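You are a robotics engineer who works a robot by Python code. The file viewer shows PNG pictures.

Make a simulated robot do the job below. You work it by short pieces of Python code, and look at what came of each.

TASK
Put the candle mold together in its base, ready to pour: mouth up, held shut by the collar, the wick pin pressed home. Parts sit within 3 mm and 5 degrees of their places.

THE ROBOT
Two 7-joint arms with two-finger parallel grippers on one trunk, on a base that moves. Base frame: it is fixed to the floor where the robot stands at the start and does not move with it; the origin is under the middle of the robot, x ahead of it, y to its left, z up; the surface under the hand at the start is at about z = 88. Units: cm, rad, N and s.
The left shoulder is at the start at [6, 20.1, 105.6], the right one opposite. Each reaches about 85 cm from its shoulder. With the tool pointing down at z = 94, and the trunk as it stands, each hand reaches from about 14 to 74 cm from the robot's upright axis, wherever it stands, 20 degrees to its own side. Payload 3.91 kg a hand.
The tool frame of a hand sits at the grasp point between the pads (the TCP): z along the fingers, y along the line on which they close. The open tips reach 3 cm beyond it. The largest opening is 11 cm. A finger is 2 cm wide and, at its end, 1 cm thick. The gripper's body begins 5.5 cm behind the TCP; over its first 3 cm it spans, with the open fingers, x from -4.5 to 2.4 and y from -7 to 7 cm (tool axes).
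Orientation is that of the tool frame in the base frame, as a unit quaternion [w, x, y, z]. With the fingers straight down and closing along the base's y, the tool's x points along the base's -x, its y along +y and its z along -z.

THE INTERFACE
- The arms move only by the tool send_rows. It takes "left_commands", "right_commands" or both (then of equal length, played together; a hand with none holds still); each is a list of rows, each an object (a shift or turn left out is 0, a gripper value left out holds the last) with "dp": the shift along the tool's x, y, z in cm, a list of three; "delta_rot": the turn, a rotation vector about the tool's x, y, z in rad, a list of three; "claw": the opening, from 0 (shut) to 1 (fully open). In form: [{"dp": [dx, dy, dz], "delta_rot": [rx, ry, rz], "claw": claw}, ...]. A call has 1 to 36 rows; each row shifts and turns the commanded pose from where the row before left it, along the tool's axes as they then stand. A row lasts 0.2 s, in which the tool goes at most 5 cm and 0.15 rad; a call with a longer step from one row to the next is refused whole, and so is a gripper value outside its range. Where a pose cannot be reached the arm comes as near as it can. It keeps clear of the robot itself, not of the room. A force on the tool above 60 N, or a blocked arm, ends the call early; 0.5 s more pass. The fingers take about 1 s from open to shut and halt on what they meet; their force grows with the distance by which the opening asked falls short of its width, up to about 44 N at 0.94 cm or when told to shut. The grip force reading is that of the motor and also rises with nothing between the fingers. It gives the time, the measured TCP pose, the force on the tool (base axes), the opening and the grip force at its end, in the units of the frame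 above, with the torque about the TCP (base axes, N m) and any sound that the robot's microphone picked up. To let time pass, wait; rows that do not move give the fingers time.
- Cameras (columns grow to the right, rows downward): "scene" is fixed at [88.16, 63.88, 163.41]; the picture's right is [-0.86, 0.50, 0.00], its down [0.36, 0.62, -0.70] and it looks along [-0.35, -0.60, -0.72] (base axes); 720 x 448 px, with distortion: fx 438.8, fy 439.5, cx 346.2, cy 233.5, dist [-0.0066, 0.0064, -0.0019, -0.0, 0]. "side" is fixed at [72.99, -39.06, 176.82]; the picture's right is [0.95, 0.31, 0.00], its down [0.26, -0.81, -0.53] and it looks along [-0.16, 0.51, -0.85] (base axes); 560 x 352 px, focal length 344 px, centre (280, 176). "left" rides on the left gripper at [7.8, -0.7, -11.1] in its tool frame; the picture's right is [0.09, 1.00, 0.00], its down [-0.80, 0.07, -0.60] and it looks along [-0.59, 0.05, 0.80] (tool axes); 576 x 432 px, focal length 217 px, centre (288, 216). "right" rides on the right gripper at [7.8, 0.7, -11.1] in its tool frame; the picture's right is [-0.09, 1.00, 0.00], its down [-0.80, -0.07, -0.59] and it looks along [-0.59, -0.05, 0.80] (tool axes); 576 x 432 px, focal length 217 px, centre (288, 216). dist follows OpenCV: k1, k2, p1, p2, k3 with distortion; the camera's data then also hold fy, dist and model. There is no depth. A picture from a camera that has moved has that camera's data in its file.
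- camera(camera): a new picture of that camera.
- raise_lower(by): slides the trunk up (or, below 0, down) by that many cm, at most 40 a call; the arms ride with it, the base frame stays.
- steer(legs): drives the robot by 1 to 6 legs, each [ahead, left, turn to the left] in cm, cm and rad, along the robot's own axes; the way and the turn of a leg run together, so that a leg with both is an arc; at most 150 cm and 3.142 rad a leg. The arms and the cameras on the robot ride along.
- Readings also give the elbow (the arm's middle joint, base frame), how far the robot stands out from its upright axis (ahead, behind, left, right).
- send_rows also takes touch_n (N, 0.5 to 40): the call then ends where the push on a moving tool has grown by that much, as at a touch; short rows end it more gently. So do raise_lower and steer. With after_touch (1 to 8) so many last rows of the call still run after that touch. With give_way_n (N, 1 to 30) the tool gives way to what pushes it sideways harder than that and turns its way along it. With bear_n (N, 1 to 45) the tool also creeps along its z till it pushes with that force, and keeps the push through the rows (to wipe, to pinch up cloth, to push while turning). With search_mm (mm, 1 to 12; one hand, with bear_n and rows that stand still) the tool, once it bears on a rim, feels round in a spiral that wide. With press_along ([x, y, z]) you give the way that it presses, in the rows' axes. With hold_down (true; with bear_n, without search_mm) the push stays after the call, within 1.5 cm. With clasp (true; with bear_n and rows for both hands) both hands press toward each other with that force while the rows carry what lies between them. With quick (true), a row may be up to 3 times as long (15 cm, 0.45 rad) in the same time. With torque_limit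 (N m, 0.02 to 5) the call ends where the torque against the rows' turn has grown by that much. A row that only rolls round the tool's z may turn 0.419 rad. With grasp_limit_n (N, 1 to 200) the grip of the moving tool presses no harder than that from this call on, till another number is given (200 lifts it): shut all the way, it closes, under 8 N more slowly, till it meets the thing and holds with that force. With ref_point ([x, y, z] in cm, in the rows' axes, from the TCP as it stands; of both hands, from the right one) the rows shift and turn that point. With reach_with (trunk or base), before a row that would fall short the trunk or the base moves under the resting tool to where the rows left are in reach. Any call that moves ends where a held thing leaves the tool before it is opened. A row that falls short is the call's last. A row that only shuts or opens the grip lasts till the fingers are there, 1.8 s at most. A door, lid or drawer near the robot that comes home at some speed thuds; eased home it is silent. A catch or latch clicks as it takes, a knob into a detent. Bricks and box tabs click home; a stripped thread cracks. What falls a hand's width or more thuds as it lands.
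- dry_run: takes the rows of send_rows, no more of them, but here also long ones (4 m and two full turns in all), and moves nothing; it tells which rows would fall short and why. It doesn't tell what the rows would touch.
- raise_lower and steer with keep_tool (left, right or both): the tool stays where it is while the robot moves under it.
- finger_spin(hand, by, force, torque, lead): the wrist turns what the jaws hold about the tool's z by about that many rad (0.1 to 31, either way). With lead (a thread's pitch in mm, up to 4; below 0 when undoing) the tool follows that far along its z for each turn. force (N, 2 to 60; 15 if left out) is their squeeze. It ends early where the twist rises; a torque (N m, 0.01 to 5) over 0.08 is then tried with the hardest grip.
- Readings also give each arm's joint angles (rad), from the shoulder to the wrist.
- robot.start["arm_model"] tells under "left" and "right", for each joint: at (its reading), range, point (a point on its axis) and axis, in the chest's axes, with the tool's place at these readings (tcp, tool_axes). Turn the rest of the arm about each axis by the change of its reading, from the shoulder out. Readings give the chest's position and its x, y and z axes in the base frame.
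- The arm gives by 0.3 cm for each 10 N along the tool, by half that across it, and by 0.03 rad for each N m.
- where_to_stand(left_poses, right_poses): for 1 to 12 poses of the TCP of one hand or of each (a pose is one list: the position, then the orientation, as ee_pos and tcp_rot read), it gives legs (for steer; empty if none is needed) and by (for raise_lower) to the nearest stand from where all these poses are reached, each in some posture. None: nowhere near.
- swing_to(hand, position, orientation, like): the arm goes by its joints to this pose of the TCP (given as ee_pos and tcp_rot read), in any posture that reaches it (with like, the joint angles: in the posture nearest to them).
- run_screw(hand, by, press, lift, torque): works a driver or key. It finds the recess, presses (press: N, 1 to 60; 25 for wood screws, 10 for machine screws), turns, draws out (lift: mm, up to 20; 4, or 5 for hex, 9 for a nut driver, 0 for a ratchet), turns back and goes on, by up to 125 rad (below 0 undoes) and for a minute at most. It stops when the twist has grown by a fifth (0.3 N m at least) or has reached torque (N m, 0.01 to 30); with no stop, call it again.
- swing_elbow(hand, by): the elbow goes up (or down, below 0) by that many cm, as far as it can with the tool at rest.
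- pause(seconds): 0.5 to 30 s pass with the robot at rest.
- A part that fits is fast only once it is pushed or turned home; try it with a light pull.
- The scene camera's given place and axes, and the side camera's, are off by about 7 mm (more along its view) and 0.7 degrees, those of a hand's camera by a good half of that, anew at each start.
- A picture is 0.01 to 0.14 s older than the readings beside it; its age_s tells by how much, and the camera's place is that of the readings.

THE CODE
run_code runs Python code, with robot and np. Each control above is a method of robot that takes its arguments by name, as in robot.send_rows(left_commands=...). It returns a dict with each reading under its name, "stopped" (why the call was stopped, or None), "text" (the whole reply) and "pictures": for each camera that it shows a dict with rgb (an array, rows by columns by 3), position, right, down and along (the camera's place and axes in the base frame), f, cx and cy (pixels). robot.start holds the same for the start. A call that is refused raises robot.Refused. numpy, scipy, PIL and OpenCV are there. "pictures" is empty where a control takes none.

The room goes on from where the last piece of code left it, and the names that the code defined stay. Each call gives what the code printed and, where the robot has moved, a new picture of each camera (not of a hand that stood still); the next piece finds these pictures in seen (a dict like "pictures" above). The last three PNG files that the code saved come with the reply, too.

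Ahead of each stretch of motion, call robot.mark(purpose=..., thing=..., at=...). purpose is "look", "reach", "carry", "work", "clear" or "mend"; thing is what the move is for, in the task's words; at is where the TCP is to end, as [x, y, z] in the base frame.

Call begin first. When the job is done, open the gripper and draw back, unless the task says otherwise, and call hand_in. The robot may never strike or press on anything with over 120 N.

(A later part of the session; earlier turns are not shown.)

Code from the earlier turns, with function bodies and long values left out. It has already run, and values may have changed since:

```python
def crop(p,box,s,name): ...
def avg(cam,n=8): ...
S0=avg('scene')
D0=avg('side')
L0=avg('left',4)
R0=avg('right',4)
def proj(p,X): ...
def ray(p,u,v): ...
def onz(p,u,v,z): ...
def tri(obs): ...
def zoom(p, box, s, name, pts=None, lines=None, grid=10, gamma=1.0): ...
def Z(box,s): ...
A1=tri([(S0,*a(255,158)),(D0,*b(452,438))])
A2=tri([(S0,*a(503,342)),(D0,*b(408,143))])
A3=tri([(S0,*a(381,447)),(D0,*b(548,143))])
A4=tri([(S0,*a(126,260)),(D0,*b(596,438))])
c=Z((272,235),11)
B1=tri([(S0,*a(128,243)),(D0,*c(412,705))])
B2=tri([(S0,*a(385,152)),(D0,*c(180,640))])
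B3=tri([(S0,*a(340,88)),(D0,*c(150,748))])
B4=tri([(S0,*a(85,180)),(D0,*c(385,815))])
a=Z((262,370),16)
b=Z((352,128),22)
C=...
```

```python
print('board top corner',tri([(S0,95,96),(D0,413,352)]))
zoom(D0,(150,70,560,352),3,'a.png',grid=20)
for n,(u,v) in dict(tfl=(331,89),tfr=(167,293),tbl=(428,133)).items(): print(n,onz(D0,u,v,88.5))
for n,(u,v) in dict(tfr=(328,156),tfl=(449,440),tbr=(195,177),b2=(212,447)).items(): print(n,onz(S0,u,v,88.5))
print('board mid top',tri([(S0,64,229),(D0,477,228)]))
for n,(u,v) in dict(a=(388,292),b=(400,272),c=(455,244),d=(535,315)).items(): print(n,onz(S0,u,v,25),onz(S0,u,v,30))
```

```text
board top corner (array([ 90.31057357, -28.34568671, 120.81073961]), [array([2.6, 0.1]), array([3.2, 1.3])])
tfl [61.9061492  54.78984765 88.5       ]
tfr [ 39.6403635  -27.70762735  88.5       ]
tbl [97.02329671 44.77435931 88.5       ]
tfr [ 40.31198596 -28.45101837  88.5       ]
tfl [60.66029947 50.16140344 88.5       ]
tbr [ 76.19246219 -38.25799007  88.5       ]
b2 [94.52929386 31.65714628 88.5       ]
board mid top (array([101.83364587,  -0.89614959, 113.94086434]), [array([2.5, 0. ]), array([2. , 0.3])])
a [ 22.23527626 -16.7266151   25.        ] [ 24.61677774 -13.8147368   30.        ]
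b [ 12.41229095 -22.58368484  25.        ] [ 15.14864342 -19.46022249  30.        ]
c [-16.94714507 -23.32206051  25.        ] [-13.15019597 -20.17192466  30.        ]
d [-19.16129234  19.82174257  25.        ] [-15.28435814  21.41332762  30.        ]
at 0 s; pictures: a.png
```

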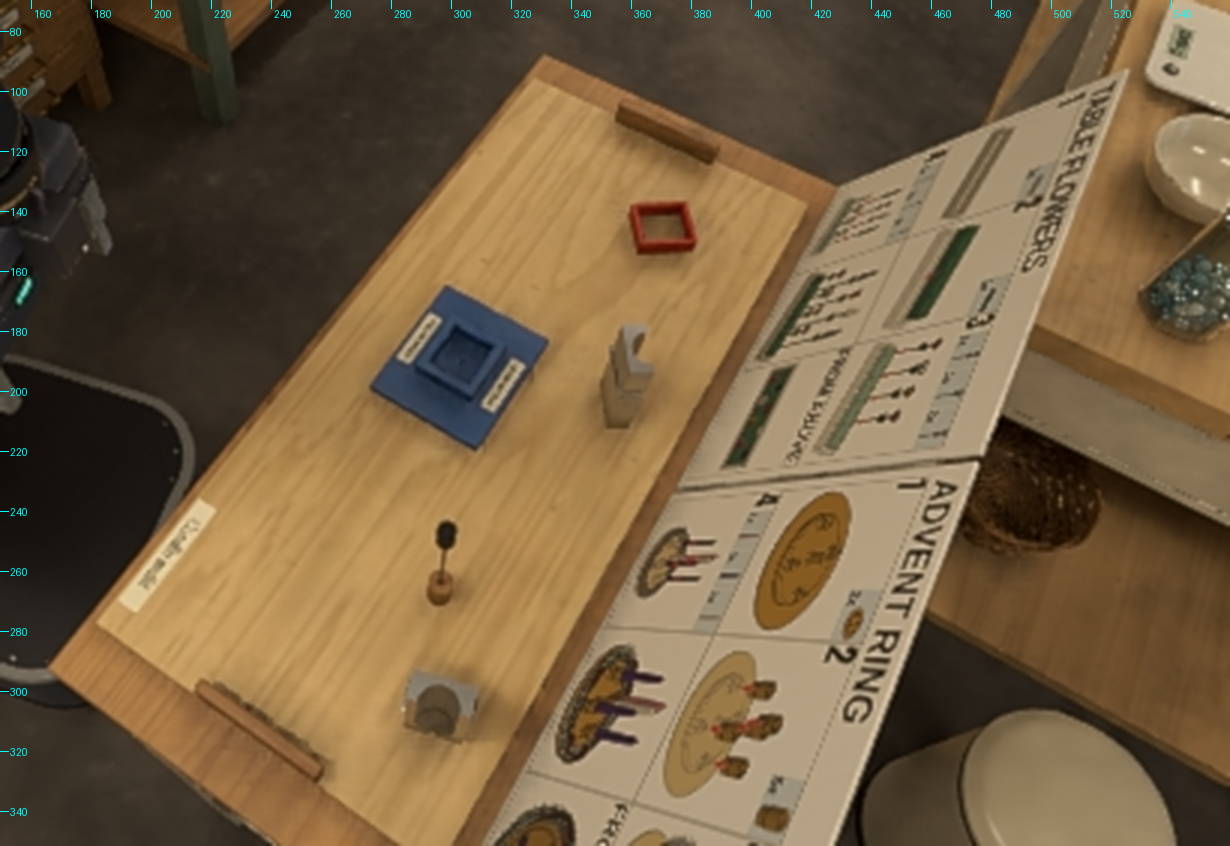

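```python
from scipy.spatial.transform import Rotation as Rot
r=robot.camera(camera='left'); print(r['text']); print(r.keys()); print({k:v for k,v in r['pictures']['left'].items() if k!='rgb'})
def Rdown(psi): return Rot.from_euler('z',psi,degrees=True).as_matrix()@np.diag([-1.,1,-1])
def q_of(R): x,y,z,w=Rot.from_matrix(R).as_quat(); return [w,x,y,z]
def R_of(q): return Rot.from_quat([q[1],q[2],q[3],q[0]]).as_matrix()
pose=lambda p,psi:[float(x) for x in list(p)+q_of(Rdown(psi))]
Lp=[pose((79.6,10.4,99),19.4),pose((79.6,10.4,108),19.4),pose((63.3,9.9,100),-15),pose((63.3,9.9,110),-15),pose((79.9,32,92.5),22),pose((79.9,32,92.5),-68),pose((64.4,9.6,108),-15)]
Rp=[pose((72,-22.3,99),92.7),pose((72,-22.3,110),92.7),pose((65.4,9.3,100),-15),pose((69,-12,104),0),pose((69,-12,118),0),pose((64.4,9.6,120),-15)]
print(robot.where_to_stand(left_poses=Lp,right_poses=Rp)['text'])
```

```text
taken
dict_keys(['stopped', 'text', 'taken', 'pictures'])
{'position': array([ 30.32,  22.25, 138.38]), 'right': array([-8.690e-02,  9.962e-01,  6.000e-04]), 'down': array([0.8021, 0.0697, 0.593 ]), 'along': array([ 0.5907,  0.0521, -0.8052]), 'f': 216.9, 'cx': 288.0, 'cy': 216.0, 'age_s': 0.047}
legs: [[22.5, 15.0, 0.0], [0.0, 0.0, -0.262]]
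by: 0.0
at 0 s; pictures: scene, side
```

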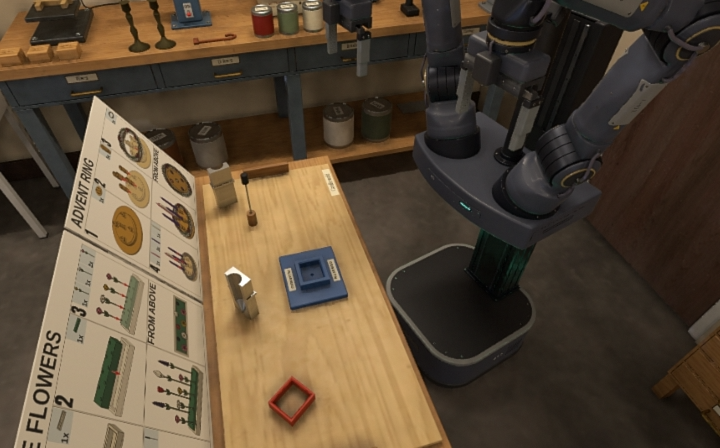

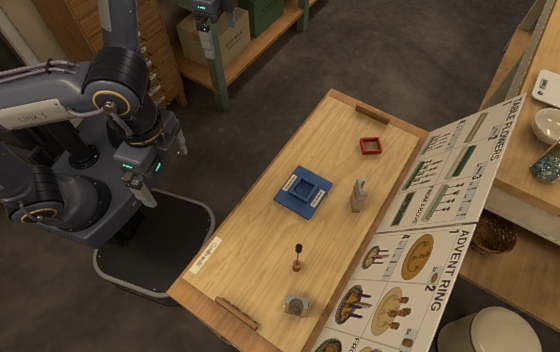

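```python
from scipy.optimize import least_squares
AM=robot.start['arm_model']
def fk(h,q,elbow=False):
    m=AM[h]; R=np.eye(3); t=np.zeros(3); E=None
    for i in range(7):
        ax=np.array(m['axis'][i]);ax/=np.linalg.norm(ax); p=np.array(m['point'][i])
        if i==3: E=R@p+t
        Ri=Rot.from_rotvec(ax*(q[i]-m['at'][i])).as_matrix()
        t=R@(p-Ri@p)+t; R=R@Ri
    out=(R@np.array(m['tcp'])+t, R@np.array(m['tool_axes']).T)
    return out+(E,) if elbow else out
def ik(h,p,R,stand,q0=None):
    x,y,hd,z=stand; Rb=Rot.from_euler('z',hd,degrees=True).as_matrix()
    pl=Rb.T@(np.array(p)-[x,y,z]); Rl=Rb.T@R
    m=AM[h]; lo,hi=np.array(m['range']).T; q0=np.array(m['at'] if q0 is None else q0)
    def f(q):
        a,b=fk(h,q); return np.r_[a-pl,30*Rot.from_matrix(b@Rl.T).as_rotvec(),0.05*(q-q0)]
    s=least_squares(f,q0,bounds=(lo+.03,hi-.03)); return s.x,np.linalg.norm(s.fun[:6])
def uw(u,w): c,s=np.cos(np.radians(-15)),np.sin(np.radians(-15)); return u*c-w*s,u*s+w*c
for u,w,z in [(12,22,105.7),(12,22,112),(15,22,112)]:
    st=(*uw(u,w),-15,z); print(u,w,z,st)
    for h,PP in (('left',Lp),('right',Rp)):
        for p in PP:
            q,e=ik(h,p[:3],R_of(p[3:]),st); print(h,p[:3],np.round(q,2),round(e,2))
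zoom(S0,(370,220,560,400),5,'a.png',grid=20,gamma=.7)
zoom(R0,(200,0,576,180),3,'b.png',grid=20,gamma=.7)
zoom(L0,(100,0,400,210),4,'c.png',grid=20,gamma=.7)
```

```text
12 22 105.7 (np.float64(17.28512890772428), np.float64(18.144539637129252), -15, 105.7)
left [79.6, 10.4, 99.0] [-0.3   1.01 -0.08  0.86 -0.27  1.37  0.92] 0.0
left [79.6, 10.4, 108.0] [-0.34  0.99 -0.06  0.63 -0.29  1.64  0.9 ] 0.0
left [63.3, 9.9, 100.0] [-0.44  0.65  0.03  1.56 -0.36  1.12  0.66] 0.0
left [63.3, 9.9, 110.0] [-0.49  0.56  0.06  1.37 -0.33  1.41  0.63] 0.0
left [79.9, 32.0, 92.5] [ 0.03  0.78 -0.16  1.27 -0.27  1.07  0.63] 0.0
left [79.9, 32.0, 92.5] [ 0.22  0.78  0.16  1.27 -0.52  1.12 -0.8 ] 0.0
left [64.4, 9.6, 108.0] [-0.47  0.6   0.05  1.37 -0.34  1.36  0.62] 0.0
right [72.0, -22.3, 99.0] [-0.02  0.92 -0.03  0.85 -0.33  1.39 -1.82] 0.0
right [72.0, -22.3, 110.0] [-0.1   0.91 -0.11  0.53 -0.27  1.71 -1.88] 0.0
right [65.4, 9.3, 100.0] [-0.76  0.86 -0.32  1.32 -0.07  1.17  0.56] 0.0
right [69.0, -12.0, 104.0] [-0.36  0.77 -0.31  1.1  -0.14  1.35 -0.1 ] 0.0
right [69.0, -12.0, 118.0] [-0.4   0.77 -0.31  0.66 -0.13  1.79 -0.12] 0.0
right [64.4, 9.6, 120.0] [-0.82  0.77 -0.32  0.83 -0.07  1.77  0.56] 0.0
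12 22 112 (np.float64(17.28512890772428), np.float64(18.144539637129252), -15, 112)
left [79.6, 10.4, 99.0] [-0.27  1.07 -0.1   0.94 -0.27  1.23  0.93] 0.0
left [79.6, 10.4, 108.0] [-0.31  0.99 -0.08  0.81 -0.28  1.45  0.92] 0.0
left [63.3, 9.9, 100.0] [-0.42  0.75 -0.    1.63 -0.39  0.95  0.68] 0.0
left [63.3, 9.9, 110.0] [-0.46  0.61  0.04  1.5  -0.35  1.23  0.64] 0.0
left [79.9, 32.0, 92.5] [ 0.07  0.88 -0.16  1.29 -0.27  0.93  0.63] 0.0
left [79.9, 32.0, 92.5] [ 0.26  0.88  0.17  1.29 -0.58  1.   -0.76] 0.0
left [64.4, 9.6, 108.0] [-0.44  0.65  0.03  1.49 -0.36  1.18  0.63] 0.0
right [72.0, -22.3, 99.0] [ 0.03  0.98  0.    0.93 -0.37  1.25 -1.79] 0.0
right [72.0, -22.3, 110.0] [-0.05  0.9  -0.06  0.75 -0.31  1.51 -1.84] 0.0
right [65.4, 9.3, 100.0] [-0.72  0.94 -0.31  1.39 -0.07  1.01  0.56] 0.0
right [69.0, -12.0, 104.0] [-0.32  0.82 -0.29  1.21 -0.15  1.18 -0.09] 0.0
right [69.0, -12.0, 118.0] [-0.39  0.74 -0.32  0.91 -0.13  1.57 -0.11] 0.0
right [64.4, 9.6, 120.0] [-0.82  0.75 -0.32  1.06 -0.08  1.55  0.57] 0.0
15 22 112 (np.float64(20.182906386591483), np.float64(17.36808250182169), -15, 112)
left [79.6, 10.4, 99.0] [-0.3   0.98 -0.12  1.12 -0.27  1.14  0.96] 0.0
left [79.6, 10.4, 108.0] [-0.34  0.89 -0.09  1.   -0.27  1.36  0.95] 0.0
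left [63.3, 9.9, 100.0] [-0.45  0.69 -0.    1.74 -0.4   0.91  0.73] 0.0
left [63.3, 9.9, 110.0] [-0.48  0.54  0.05  1.61 -0.35  1.19  0.69] 0.0
left [79.9, 32.0, 92.5] [ 0.06  0.81 -0.19  1.44 -0.28  0.86  0.64] 0.0
left [79.9, 32.0, 92.5] [ 0.28  0.81  0.17  1.44 -0.59  0.93 -0.73] 0.0
left [64.4, 9.6, 108.0] [-0.46  0.59  0.04  1.61 -0.36  1.15  0.68] 0.0
right [72.0, -22.3, 99.0] [ 0.05  0.88  0.02  1.12 -0.4   1.16 -1.75] 0.0
right [72.0, -22.3, 110.0] [-0.05  0.78 -0.04  0.96 -0.33  1.42 -1.8 ] 0.0
right [65.4, 9.3, 100.0] [-0.77  0.89 -0.31  1.51 -0.07  0.96  0.59] 0.0
right [69.0, -12.0, 104.0] [-0.36  0.74 -0.3   1.36 -0.16  1.12 -0.06] 0.0
right [69.0, -12.0, 118.0] [-0.44  0.64 -0.33  1.08 -0.15  1.51 -0.08] 0.0
right [64.4, 9.6, 120.0] [-0.88  0.67 -0.33  1.19 -0.09  1.51  0.61] 0.0
at 0 s; pictures: a.png, b.png, c.png
```

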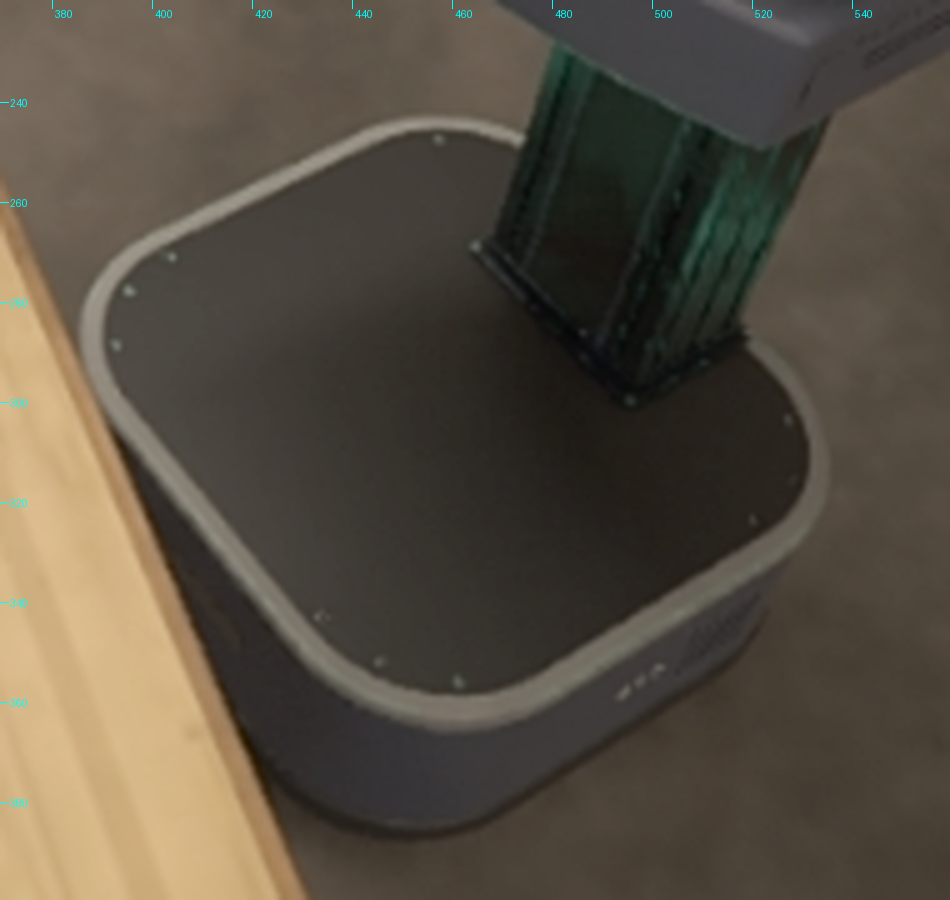

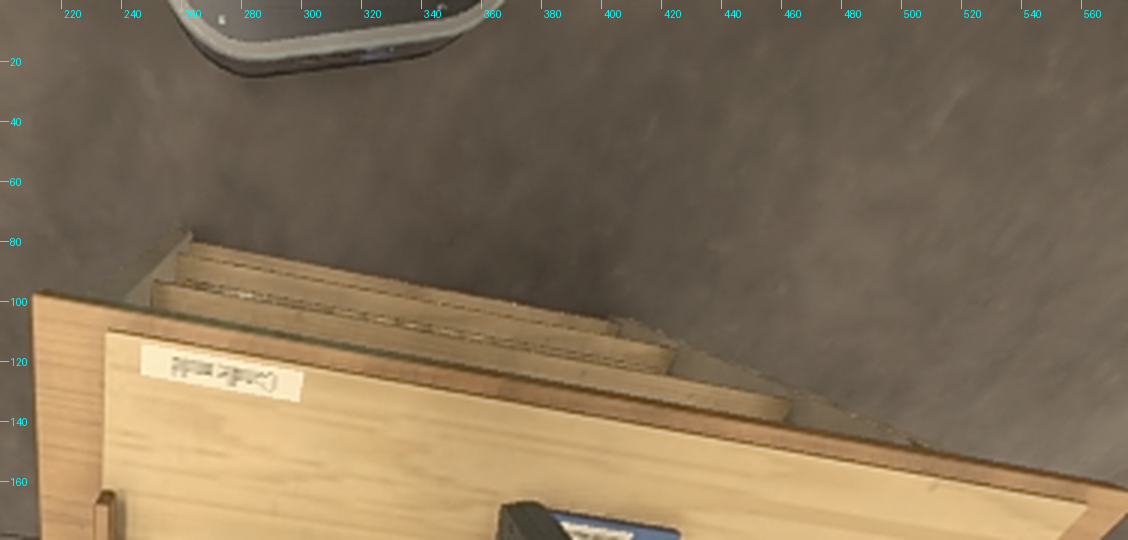

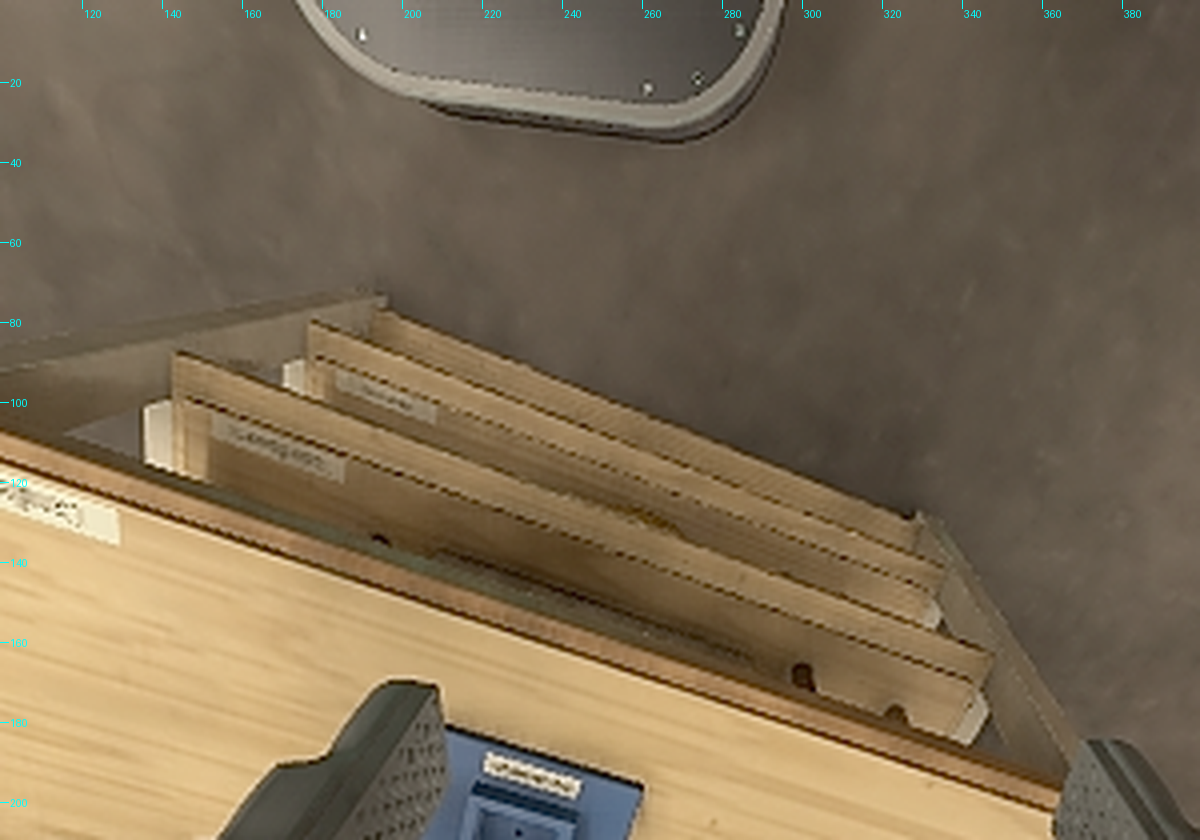

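```python
def touw(p): c,s=np.cos(np.radians(-15)),np.sin(np.radians(-15)); return np.round([p[0]*c+p[1]*s,-p[0]*s+p[1]*c,p[2]],2)
print(touw(onz(L0,195,73,0)),touw(onz(L0,329,127,0)),touw(onz(R0,263,77,0)),touw(onz(R0,408,106,0)))
print(onz(L0,240,31,2),onz(R0,310,22,2))
print(tri([(L0,190,8),(R0,273,6.5),(S0,392.5,288.3)]))
print(tri([(L0,261,21.3),(S0,433.8,342.7)]))
print(onz(L0,240,28,25),onz(R0,310,17,25))
```

```text
[ 47.21 -14.73   0.  ] [47.55 64.72  0.  ] [ 47.95 -14.57   0.  ] [47.52 67.68  0.  ]
[22.60162722 -1.44616556  2.        ] [23.12920224 -1.35071063  2.        ]
(array([ 19.35500133, -16.80075751,  24.77155769]), [array([-1.4,  1.8]), array([-0.1, -0.9]), array([1.4, 1. ])])
(array([20.60199108, 10.49476827, 25.42948281]), [array([-1. ,  0.9]), array([1.3, 0.6])])
[22.98979201  2.58973046 25.        ] [23.71045179 -3.24136037 25.        ]
at 0 s; pictures: none, as the robot has not moved
```

```python
robot.mark(purpose="reach",thing="mold half (drive up to the table)",at=[62.2,29.8,127.3])
r=robot.steer(legs=[[16.8,20.0,-0.262]])
print(r['text'])
ST=dict(r)
```

```text
time: 1.9
left_ee_pos: [61.13, 31.2, 127.49]
left_tcp_rot: [0.0, 0.122, 0.992, 0.0]
left_wrist_force: [-0.5, 0.6, -0.1]
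left_wrist_torque: [0.02, 0.01, -0.02]
left_grip_width: 11.0
left_finger_force: 0.0
left_joint angles: [-0.335, 0.11, 0.028, 1.227, -0.351, 1.913, 0.262]
left_elbow: [35.39, 45.55, 137.57]
right_ee_pos: [56.72, -4.95, 124.64]
right_tcp_rot: [0.0, 0.121, 0.993, 0.001]
right_wrist_force: [0.0, -0.5, 0.0]
right_wrist_torque: [0.01, -0.02, -0.06]
right_grip_width: 11.0
right_finger_force: 0.0
right_joint angles: [-0.777, 0.326, -0.398, 1.176, -0.202, 1.794, 0.358]
right_elbow: [26.45, -8.48, 138.45]
trunk travel left (down, up): [-50.0, 9.0]
robot x, y, heading: [18.75, 18.6, -0.245]
stands out: [47.1, 28.7, 37.6, 31.1]
chest position: [18.86, 18.23, 105.63]
chest axes: [[0.9703, -0.242, -0.0006], [0.242, 0.9703, 0.0004], [0.0005, -0.0005, 1.0]]
at 2 s; pictures: scene, right, left, side
```

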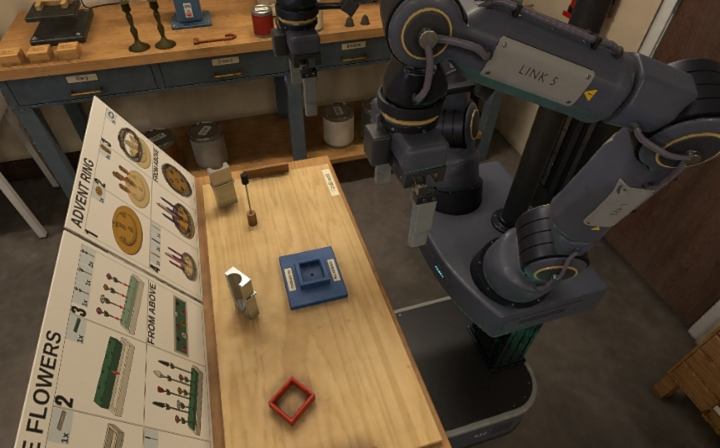

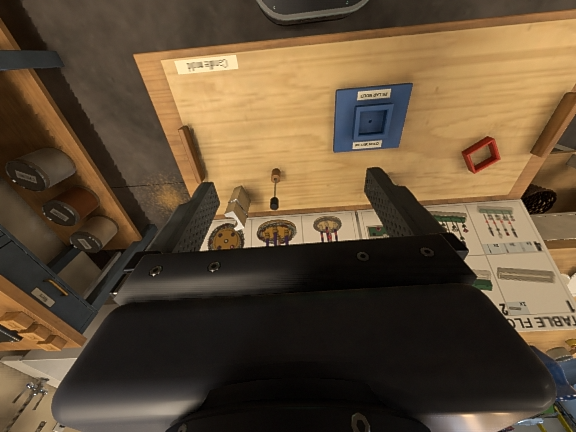

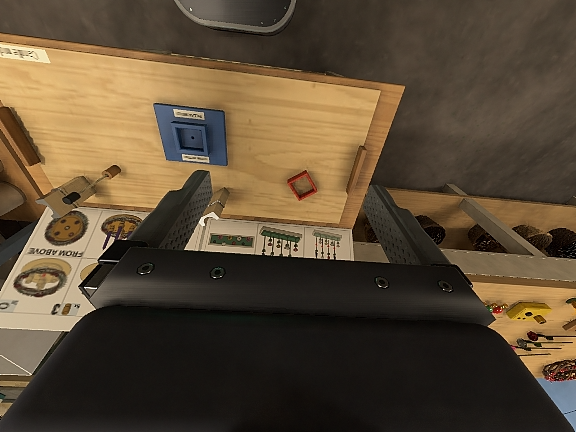

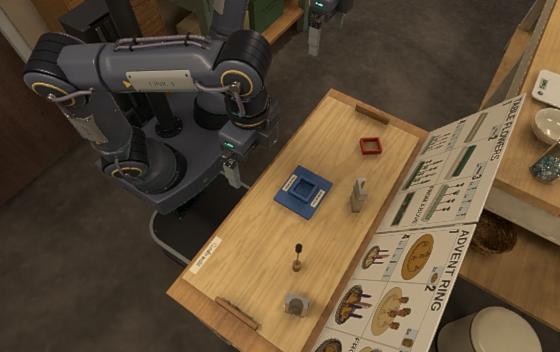

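```python
L1=avg('left',5); R1=avg('right',5); S1=avg('scene',4); D1=avg('side',4)
def camR(p): return np.stack([p['right'],p['down'],p['along']],1)
for rr,Lx,Rx in ((robot.start,L0,R0),(ST,L1,R1)):
    for h,p in (('left',Lx),('right',Rx)):
        Rt=R_of(rr[h+'_tcp_rot']); t=np.array(rr[h+'_ee_pos'])
        print(h,np.round(Rt.T@(p['position']-t),2),np.round((Rt.T@camR(p)).T,4).tolist())
zoom(L1,(145,95,240,175),11,'a.png')
zoom(R1,(325,75,420,160),11,'b.png')
zoom(L1,(185,160,330,235),7,'c.png')
```

```text
left [  8.09  -0.64 -11.12] [[0.0869, 0.9962, 0.0016], [-0.8009, 0.0709, -0.5945], [-0.5923, 0.0505, 0.8041]]
right [  7.83   0.72 -11.04] [[-0.0873, 0.9962, -0.0004], [-0.7989, -0.0702, -0.5972], [-0.595, -0.0518, 0.802]]
left [  7.72  -0.69 -11.02] [[0.0885, 0.9961, 0.0009], [-0.8016, 0.0718, -0.5936], [-0.5914, 0.0518, 0.8048]]
right [  7.95   0.63 -11.17] [[-0.09, 0.9959, 0.0012], [-0.8008, -0.0716, -0.5946], [-0.5922, -0.0545, 0.8041]]
at 2 s; pictures: a.png, b.png, c.png
```

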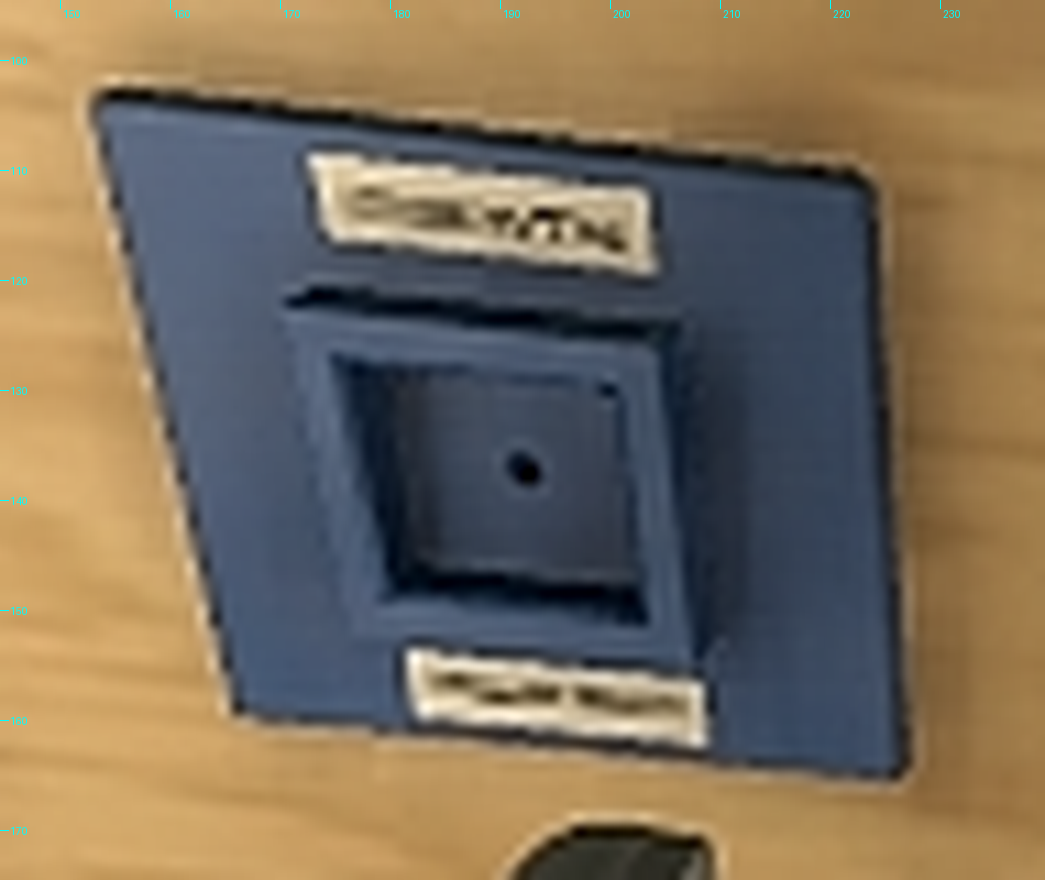

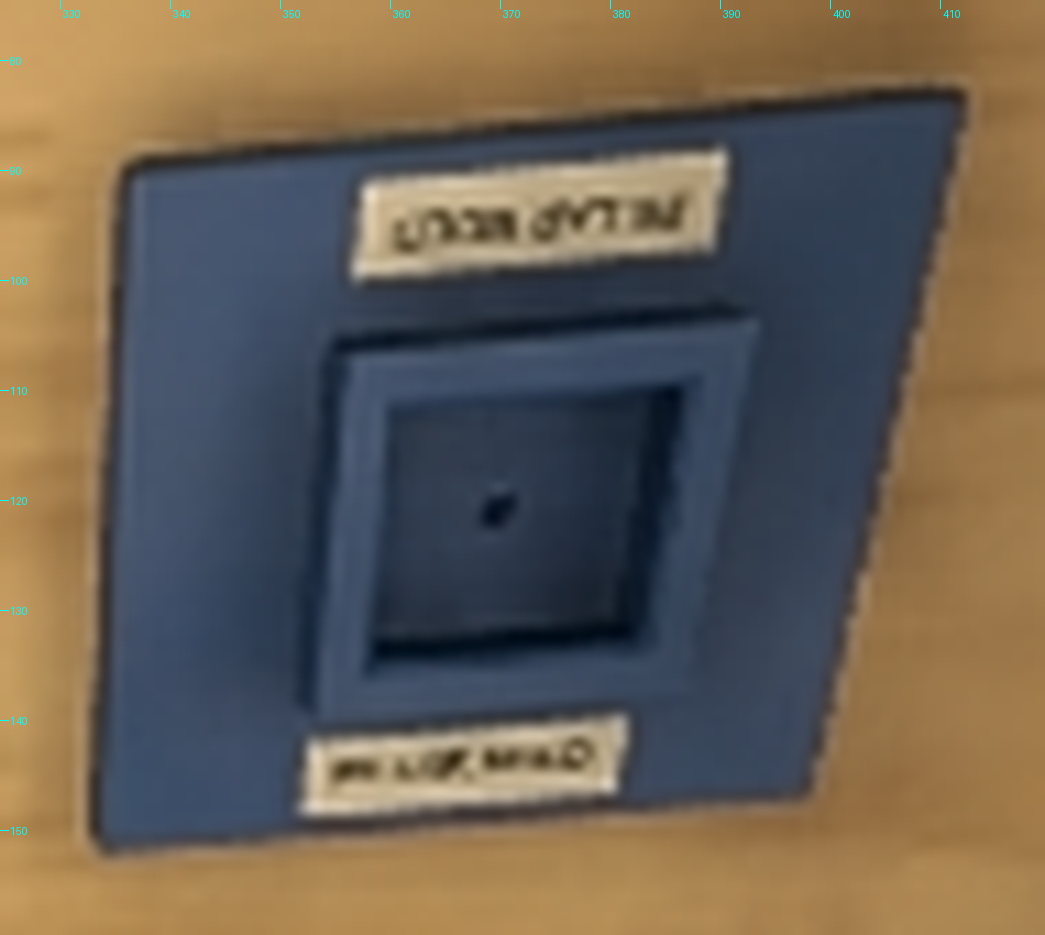

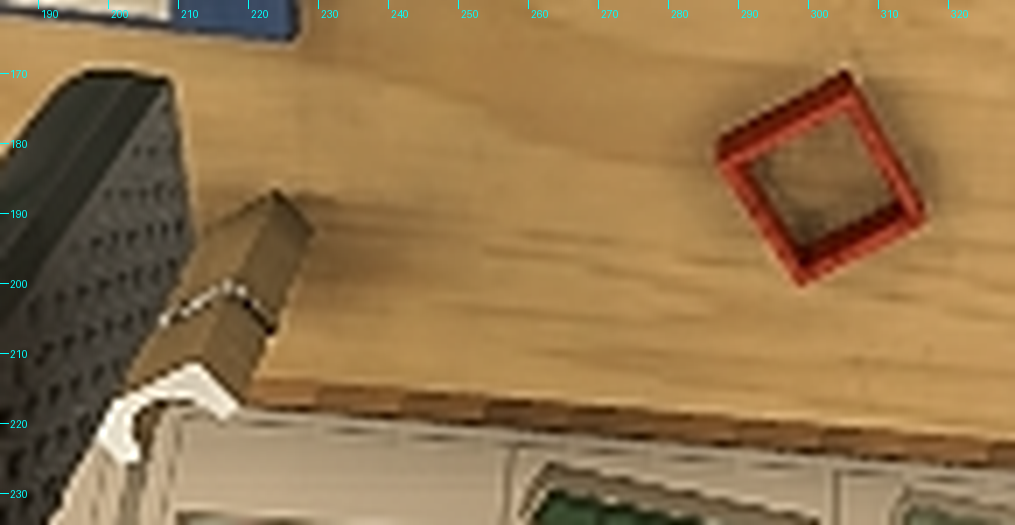

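```python
zoom(R1,(212,160,292,235),13,'a.png')
zoom(L1,(28,155,128,225),11,'b.png')
zoom(R1,(452,128,508,180),16,'c.png')
```

```text
at 2 s; pictures: a.png, b.png, c.png
```

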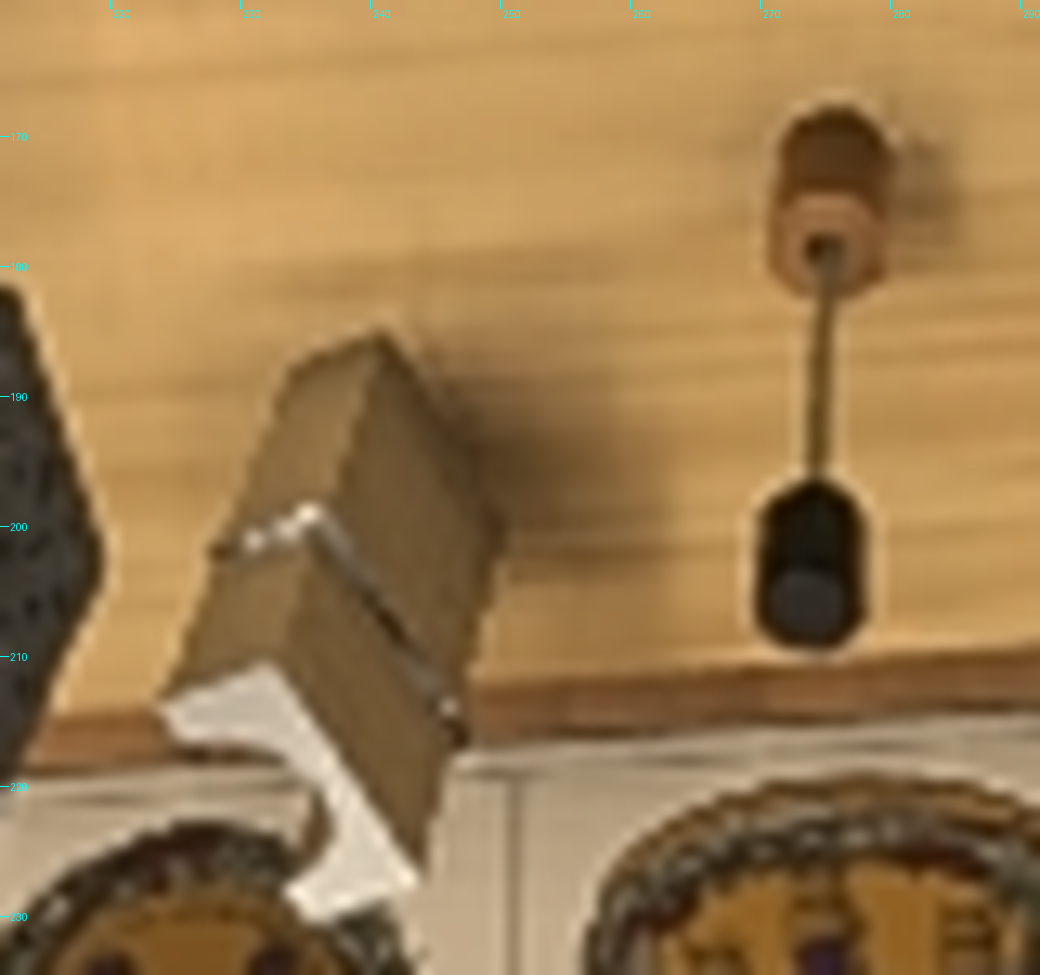

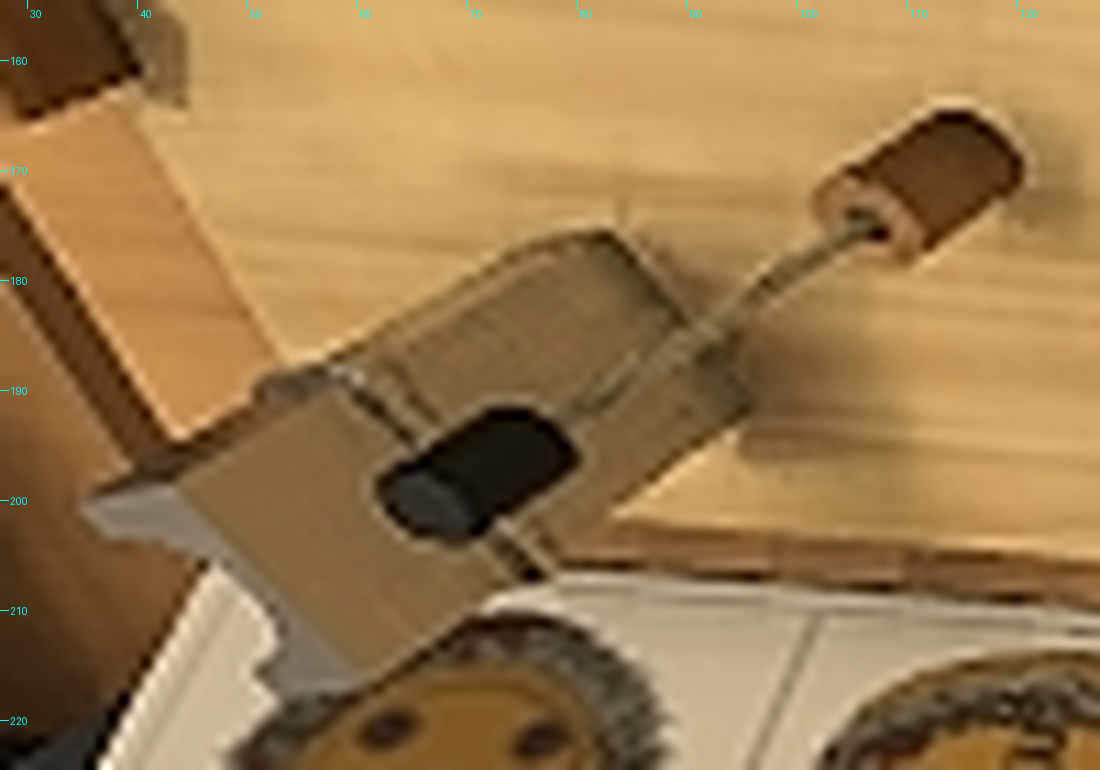

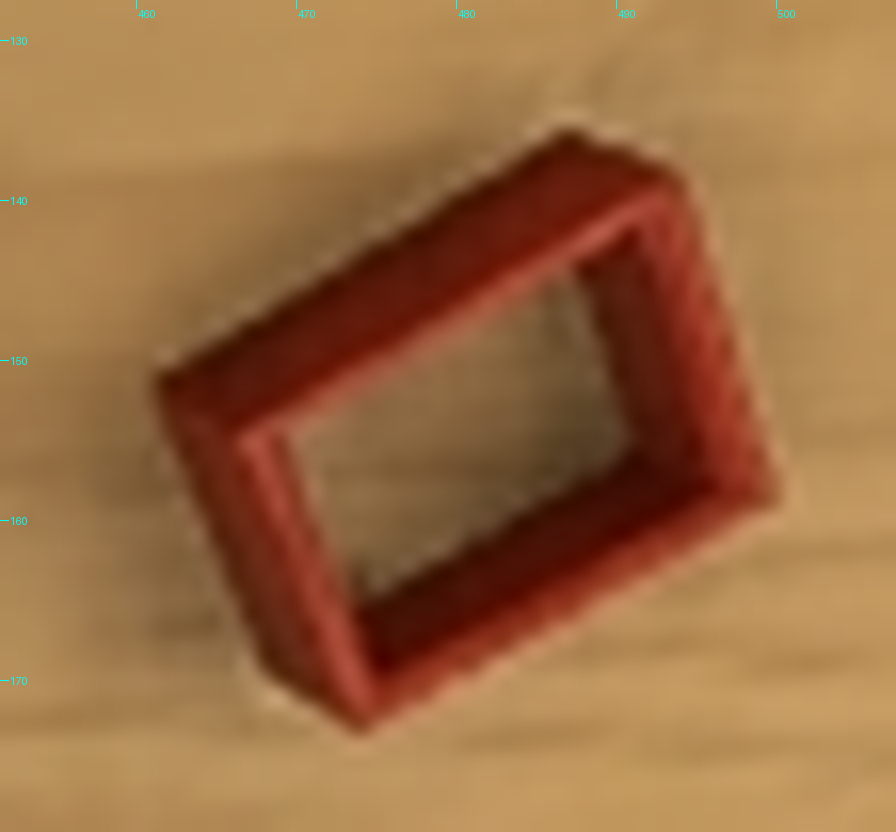

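```python
PAR=dict(bx=64.3,by=9.6,byaw=-15,z0=89.5,zp=90.5,zr=92.1,zf=90.6,ia=2.25,ib=2.5,l1=3.9,l2=5.6,lw=3.0,
 Ax=79.6,Ay=10.4,Ayaw=19.4,Bx=72,By=-22.3,Byaw=-87.3,W=4.8,T=2.1,H=10.9,px=69,py=-12,pz=104.5,hx=69,hy=-12,hz=93.3,
 cx=79.9,cy=32,cyaw=22,ca=3.0,cb=2.65,cz=91.4)
for c in ('scene','side','left','right'):
    for i in range(6): PAR[f'{c}{i}']=0.
def P2(x,y,yaw,a,b,z): c,s=np.cos(np.radians(yaw)),np.sin(np.radians(yaw)); return np.array([x+c*a-s*b,y+s*a+c*b,z])
def point(n,P):
    k=n[0]
    if callable(k): return k(P,*n[1:])
    if k=='hole': return np.array([P['bx'],P['by'],P['zf']])
    if k=='in': return P2(P['bx'],P['by'],P['byaw'],n[1]*P['ia'],n[2]*P['ib'],P['zr'])
    if k=='lab': return P2(P['bx'],P['by'],P['byaw'],n[1]*P['l1' if n[2]=='i' else 'l2'],n[3]*P['lw'],P['zp'])
    if k in('A','B'): return P2(P[k+'x'],P[k+'y'],P[k+'yaw'],n[1]*P['T']/2,n[2]*P['W']/2,P['z0']+n[3]*P['H'])
    if k=='pin': return np.array([P['px'],P['py'],P['pz']])
    if k=='holder': return np.array([P['hx'],P['hy'],P['hz']])
    if k=='C': return P2(P['cx'],P['cy'],P['cyaw'],n[1]*P['ca'],n[2]*P['cb'],P['cz'] if n[3] else P['z0'])
IM={'S0':('scene',S0),'D0':('side',D0),'L0':('left',L0),'R0':('right',R0),'L1':('left',L1),'R1':('right',R1)}
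def cal(name,P=None,p=None):
    P=P or PAR
    if p is None: c,p=IM[name]
    else: c=name
    d=np.array([P[f'{c}{i}'] for i in range(6)]); R=camR(p)
    q=dict(p); q['position']=p['position']+R@d[:3]; R2=R@Rot.from_rotvec(np.radians(d[3:])).as_matrix()
    if name+'_0' in P:
        e=np.array([P[f'{name}_{i}'] for i in range(6)]); q['position']=q['position']+e[:3]; R2=Rot.from_rotvec(np.radians(e[3:])).as_matrix()@R2
    q['right'],q['down'],q['along']=R2.T; q['cx']=p['cx']-.5; q['cy']=p['cy']-.5
    return q
OBS=[]
def add(im,org,s,items,sig=.4):
    f=Z(org,s)
    for n,(X,Y) in items: OBS.append((im,n,f(X,Y),sig))
def labs(v): 
    ks=[(-1,'o',-1),(-1,'o',1),(-1,'i',1),(-1,'i',-1),(1,'i',-1),(1,'i',1),(1,'o',1),(1,'o',-1)]
    return [(('lab',)+k,x) for k,x in zip(ks,v) if x]
def ins(v): return [(('in',)+k,x) for k,x in zip([(-1,-1),(-1,1),(1,1),(1,-1)],v) if x]
add('S0',(270,235),12,labs([(765,285),(847,541),(772,556),(686,298),(248,393),(315,661),(236,678),(168,408)])+ins([(597,288),(662,500),(402,565),(343,343)])+[(('hole',),(505,476))])
add('D0',(265,155),13,labs([(220,443),(374,246),(422,277),(274,474),(586,653),(731,443),(785,476),(640,686)])+ins([(368,462),(478,298),(650,392),(540,562)])+[(('hole',),(502,463))])
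add('L1',(145,95),11,labs([(306,152),(648,189),(658,276),(324,238),(406,650),(705,682),(709,748),(416,718)])+ins([(330,353),(620,383),(648,626),(385,599)])+[(('hole',),(523,469))])
add('R1',(325,75),11,labs([(362,183),(729,147),(717,248),(351,281),(308,738),(630,714),(617,792),(300,816)])+ins([(390,409),(697,384),(645,650),(365,673)])+[(('hole',),(497,509))])
add('L0',(195,175),12,ins([(298,325),(540,389),(497,538),(268,481)])+[(('hole',),(416,398))],.6)
add('S0',(215,255),14,[(('A',-1,-1,1),(255,158)),(('A',-1,1,1),(503,342)),(('A',1,1,1),(381,447)),(('A',1,-1,1),(126,260)),(('A',-1,1,0),(620,820)),(('A',1,1,0),(507,912))])
add('D0',(335,170),18,[(('A',-1,-1,1),(452,438)),(('A',-1,1,1),(408,143)),(('A',1,1,1),(548,143)),(('A',1,-1,1),(596,438)),(('A',1,-1,0),(447,772)),(('A',-1,-1,0),(305,772))])
add('L1',(185,160),7,[(('A',-1,1,1),(197,363)),(('A',1,1,1),(241,410)),(('A',-1,1,0),(277,189)),(('A',1,1,0),(315,231)),
   (('C',-1,-1,1),(717,163)),(('C',1,-1,1),(801,288)),(('C',1,1,1),(929,219)),(('C',-1,1,0),(846,69))],.5)
add('S0',(200,155),13,[(('B',-1,1,1),(128,243)),(('B',-1,-1,1),(385,152)),(('B',1,-1,1),(340,88)),(('B',1,1,1),(85,180)),(('B',-1,-1,0),(490,610)),(('pin',),(572,256)),(('holder',),(664,750))])
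add('D0',(272,235),11,[(('B',-1,1,1),(412,705)),(('B',-1,-1,1),(180,640)),(('B',1,-1,1),(150,748)),(('B',1,1,1),(385,815)),(('pin',),(297,132)),(('holder',),(275,318))],.6)
add('R1',(212,160),13,[(('B',-1,-1,1),(268,662)),(('B',1,-1,1),(156,705)),(('B',-1,1,1),(420,884)),(('B',1,1,1),(312,927)),(('B',-1,-1,0),(384,327)),(('B',1,-1,0),(288,368)),(('B',-1,1,0),(505,525)),(('pin',),(810,607)),(('holder',),(826,250))])
add('L1',(28,155),11,[(('B',-1,-1,1),(168,484)),(('B',1,-1,1),(75,505)),(('B',-1,1,1),(368,686)),(('B',-1,-1,0),(608,228)),(('B',-1,1,0),(757,405)),(('pin',),(424,503)),(('holder',),(866,223))],.6)
add('R0',(215,95),6,[(('B',-1,-1,0),(317,742)),(('B',1,-1,0),(272,745)),(('holder',),(521,766))],.5)
add('S0',(262,370),16,[(('C',-1,-1,1),(478,95)),(('C',-1,1,1),(845,385)),(('C',1,1,1),(470,835)),(('C',1,-1,1),(98,520))],.6)
add('D0',(352,128),22,[(('C',-1,-1,1),(232,515)),(('C',-1,1,1),(180,215)),(('C',1,1,1),(595,200)),(('C',1,-1,1),(670,500)),(('C',-1,-1,0),(225,592))],.6)
add('R1',(452,128),16,[(('C',-1,-1,1),(236,435)),(('C',-1,1,1),(686,178)),(('C',1,1,1),(785,503)),(('C',1,-1,1),(360,737)),(('C',-1,-1,0),(150,378)),(('C',-1,1,0),(571,124))],.5)
EXTRA=[]
def solve(show=True):
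    keys=list(PAR); x0=np.array([PAR[k] for k in keys])
    def f(x):
        P=dict(zip(keys,x)); cs={n:cal(n,P) for n in IM}; out=[]
        for im,n,uv,sig in OBS: out+=list((proj(cs[im],point(n,P))[0]-uv)/sig)
        for c,sp,sr in (('scene',.6,.5),('side',.6,.5),('left',.25,.3),('right',.25,.3)):
            out+=[P[f'{c}{i}']/sp for i in range(3)]+[P[f'{c}{i}']/sr for i in range(3,6)]
        for n in IM:
            if n+'_0' in P: out+=[P[f'{n}_{i}']/POSESIG[0] for i in range(3)]+[P[f'{n}_{i}']/POSESIG[1] for i in range(3,6)]
        for e in EXTRA: out+=list(e(P,cs))
        return np.array(out)
    s=least_squares(f,x0,loss='soft_l1',f_scale=2)
    PAR.update(zip(keys,s.x)); cov=np.linalg.pinv(s.jac.T@s.jac); sd=np.sqrt(np.diag(cov))
    if show:
        print('; '.join(f'{k}={v:.2f}±{e:.2f}' for k,v,e in zip(keys,s.x,sd) if '_' not in k))
        res=s.fun[:2*len(OBS)].reshape(-1,2)
        for n in IM:
            m=[i for i,o in enumerate(OBS) if o[0]==n]
            if m: print(n,'rms px',np.round(np.sqrt(np.mean([(res[i]*OBS[i][3])**2 for i in m])),2),end=' | ')
        print()
        for i,o in enumerate(OBS):
            if np.abs(res[i]).max()>2.5: print('out',o[0],o[1],np.round(res[i]*o[3],1))
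POSESIG=[.03,.03]
solve()
```

```text
bx=64.45±0.18; by=9.79±0.17; byaw=-14.91±0.21; z0=88.89±0.30; zp=90.08±0.28; zr=91.54±0.27; zf=90.01±0.29; ia=2.27±0.02; ib=2.56±0.03; l1=4.00±0.03; l2=5.45±0.03; lw=3.07±0.02; Ax=79.58±0.18; Ay=10.40±0.18; Ayaw=19.80±0.62; Bx=71.74±0.17; By=-22.32±0.18; Byaw=-87.52±0.62; W=4.82±0.04; T=2.11±0.04; H=10.98±0.08; px=68.75±0.17; py=-11.94±0.17; pz=103.71±0.26; hx=68.94±0.18; hy=-12.19±0.18; hz=92.38±0.29; cx=79.99±0.21; cy=32.07±0.22; cyaw=21.73±0.45; ca=2.97±0.03; cb=2.65±0.03; cz=90.80±0.29; scene0=-0.15±0.34; scene1=-0.02±0.33; scene2=0.49±0.32; scene3=-0.28±0.17; scene4=0.38±0.18; scene5=0.32±0.16; side0=-0.19±0.32; side1=-0.26±0.39; side2=-0.03±0.30; side3=-0.46±0.22; side4=0.15±0.19; side5=-0.41±0.20; left0=0.03±0.20; left1=-0.17±0.21; left2=0.18±0.20; left3=-0.03±0.20; left4=0.19±0.15; left5=0.01±0.14; right0=-0.06±0.18; right1=0.04±0.19; right2=-0.36±0.20; right3=0.04±0.20; right4=-0.06±0.14; right5=0.51±0.14
S0 rms px 0.18 | D0 rms px 0.25 | L0 rms px 0.39 | R0 rms px 0.48 | L1 rms px 0.23 | R1 rms px 0.23 |
at 2 s; pictures: none, as the robot has not moved
```

```python
from scipy.spatial.transform import Slerp
from scipy.interpolate import CubicSpline, PchipInterpolator
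MT={'left':np.array([7.8,-0.68,-11.1]),'right':np.array([7.8,0.68,-11.1])}
def mountR(h):
    s=1 if h=='left' else -1; a=np.radians(5)*s; p=np.arcsin(0.594)
    right=np.array([np.sin(a),np.cos(a),0]); f=np.array([-np.cos(a),np.sin(a),0])
    along=f*np.sin(p)+np.array([0,0,1])*np.cos(p); down=np.cross(along,right)
    return np.stack([right,down,along],1)
def tcp_from(h,p):
    R=Rot.from_matrix(camR(p)@mountR(h).T).as_matrix(); return p['position']-R@MT[h],R
def tcp(h): return tcp_from(h,robot.camera(camera=h)['pictures'][h])
def yaw_of(R): return np.degrees(np.arctan2(-R[1,0],-R[0,0]))
def show(h):
    t,R=tcp(h); print(h,np.round(t,2),'yaw',round(yaw_of(R),2),'z-axis',np.round(R[:,2],4)); return t,R
CLAW={'left':1.,'right':1.}
def path(start,wps,n,claw=None,c0=None,ease=True,crange=(0,1)):
    """start=(p,R); wps=[(p,R),...] smooth curve through them in n rows"""
    Ps=np.array([start[0]]+[w[0] for w in wps],float); Rs=Rot.from_matrix(np.array([start[1]]+[w[1] for w in wps]))
    d=[max(np.linalg.norm(Ps[i+1]-Ps[i]),25*(Rs[i].inv()*Rs[i+1]).magnitude(),1e-3) for i in range(len(Ps)-1)]
    s=np.r_[0,np.cumsum(d)]; s/=s[-1]
    t=np.arange(1,n+1)/n
    if ease: t=0.3*t+0.7*(0.5-0.5*np.cos(np.pi*t))
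    t=np.clip(t,0,1)
    pp=PchipInterpolator(s,Ps)(t) if len(Ps)>2 else Ps[0]+np.outer(t,Ps[1]-Ps[0])
    rr=Slerp(s,Rs)(t).as_matrix()
    rows=[];p,R=start
    for i in range(n):
        row={'dp':(R.T@(pp[i]-p)).tolist(),'delta_rot':Rot.from_matrix(R.T@rr[i]).as_rotvec().tolist()}
        if claw is not None:
            k=np.clip(((i+1)/n-crange[0])/(crange[1]-crange[0]),0,1)
            row['claw']=float(claw if c0 is None else c0+(claw-c0)*k)
        rows.append(row); p,R=pp[i],rr[i]
    return rows
def mx(rows): return max(np.linalg.norm(r['dp']) for r in rows),max(np.linalg.norm(r['delta_rot']) for r in rows)
def brief(r,hs=('left','right')):
    print('t',r['time'],'stopped',r['stopped'])
    for h in hs: print(h,r[h+'_ee_pos'],'F',r[h+'_wrist_force'],'M',r[h+'_wrist_torque'],'grip',r[h+'_grip_width'],r[h+'_finger_force'])
    for l in r['text'].split('\n'):
        if not l.startswith(('left_','right_','time','trunk','robot x','stands','chest')): print('  >',l)
sl=show('left'); sr=show('right')
Lr=path(sl,[((PAR['Ax'],PAR['Ay'],107),Rdown(PAR['Ayaw']))],18,claw=.75,c0=1)
Rr=path(sr,[((68,-18.5,115),Rdown(62)),((PAR['Bx'],PAR['By'],107),Rdown(PAR['Byaw']+180))],18,claw=.75,c0=1)
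print(mx(Lr),mx(Rr))
print(robot.dry_run(left_commands=Lr,right_commands=Rr)['text'])
```

```text
left [ 61.2   31.17 127.41] yaw -13.94 z-axis [-6.e-04 -8.e-04 -1.e+00]
right [ 56.56  -5.   124.71] yaw -14.06 z-axis [ 6.e-04  6.e-04 -1.e+00]
(np.float64(2.666658409021893), np.float64(0.04561654798880738)) (np.float64(2.235557143289758), np.float64(0.1440023743109212))
every row is in reach
at 2 s; pictures: scene, side
```

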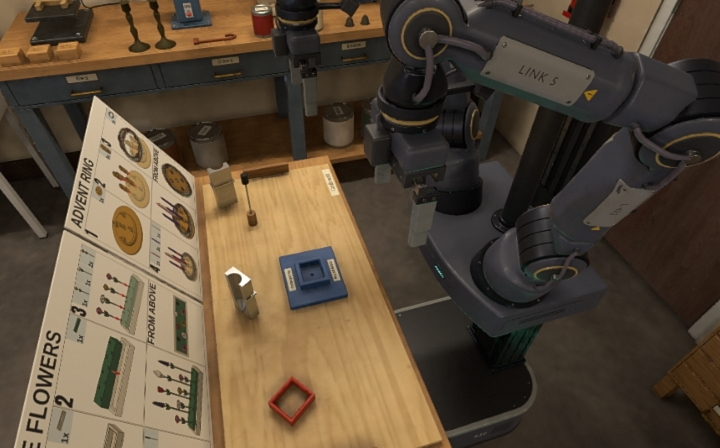

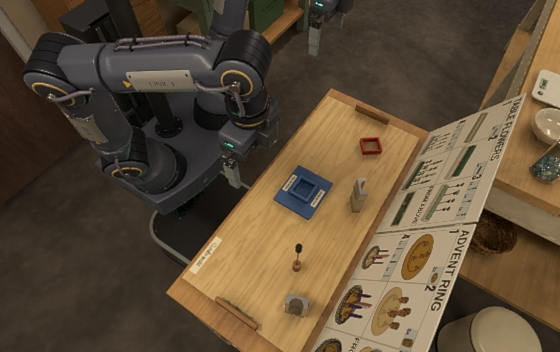

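```python
robot.mark(purpose="reach",thing="mold halves",at=[79.6,10.4,107])
r=robot.send_rows(left_commands=Lr,right_commands=Rr); brief(r)
print(r['left_joint angles'],r['right_joint angles'],r['chest position'])
sl=show('left'); sr=show('right')
L2=avg('left',4); R2=avg('right',4)
zoom(L2,(230,100,350,220),9,'a.png'); zoom(R2,(230,100,350,220),9,'b.png')
```

```text
t 7.0 stopped None
left [79.65, 10.41, 106.98] F [0.2, 0.9, 0.1] M [-0.03, 0.0, 0.02] grip 8.24 0.2
right [71.8, -22.41, 106.96] F [-0.4, -0.4, 0.2] M [0.03, -0.03, 0.01] grip 8.24 0.1
  > left joints allow a turn about the tool's z of: [4.189, -2.269]
  > right joints allow a turn about the tool's z of: [5.236, -1.222]
[-0.37, 0.93, -0.065, 0.768, -0.278, 1.557, 0.934] [-0.07, 0.778, -0.099, 0.833, -0.281, 1.531, -1.848] [19.11, 18.11, 105.62]
left [ 79.67  10.29 107.04] yaw 19.66 z-axis [ 0.001  -0.0044 -1.    ]
right [ 71.86 -22.29 107.  ] yaw 92.32 z-axis [ 6.e-04  7.e-04 -1.e+00]
at 7 s; pictures: scene, right, left, side, a.png, b.png
```

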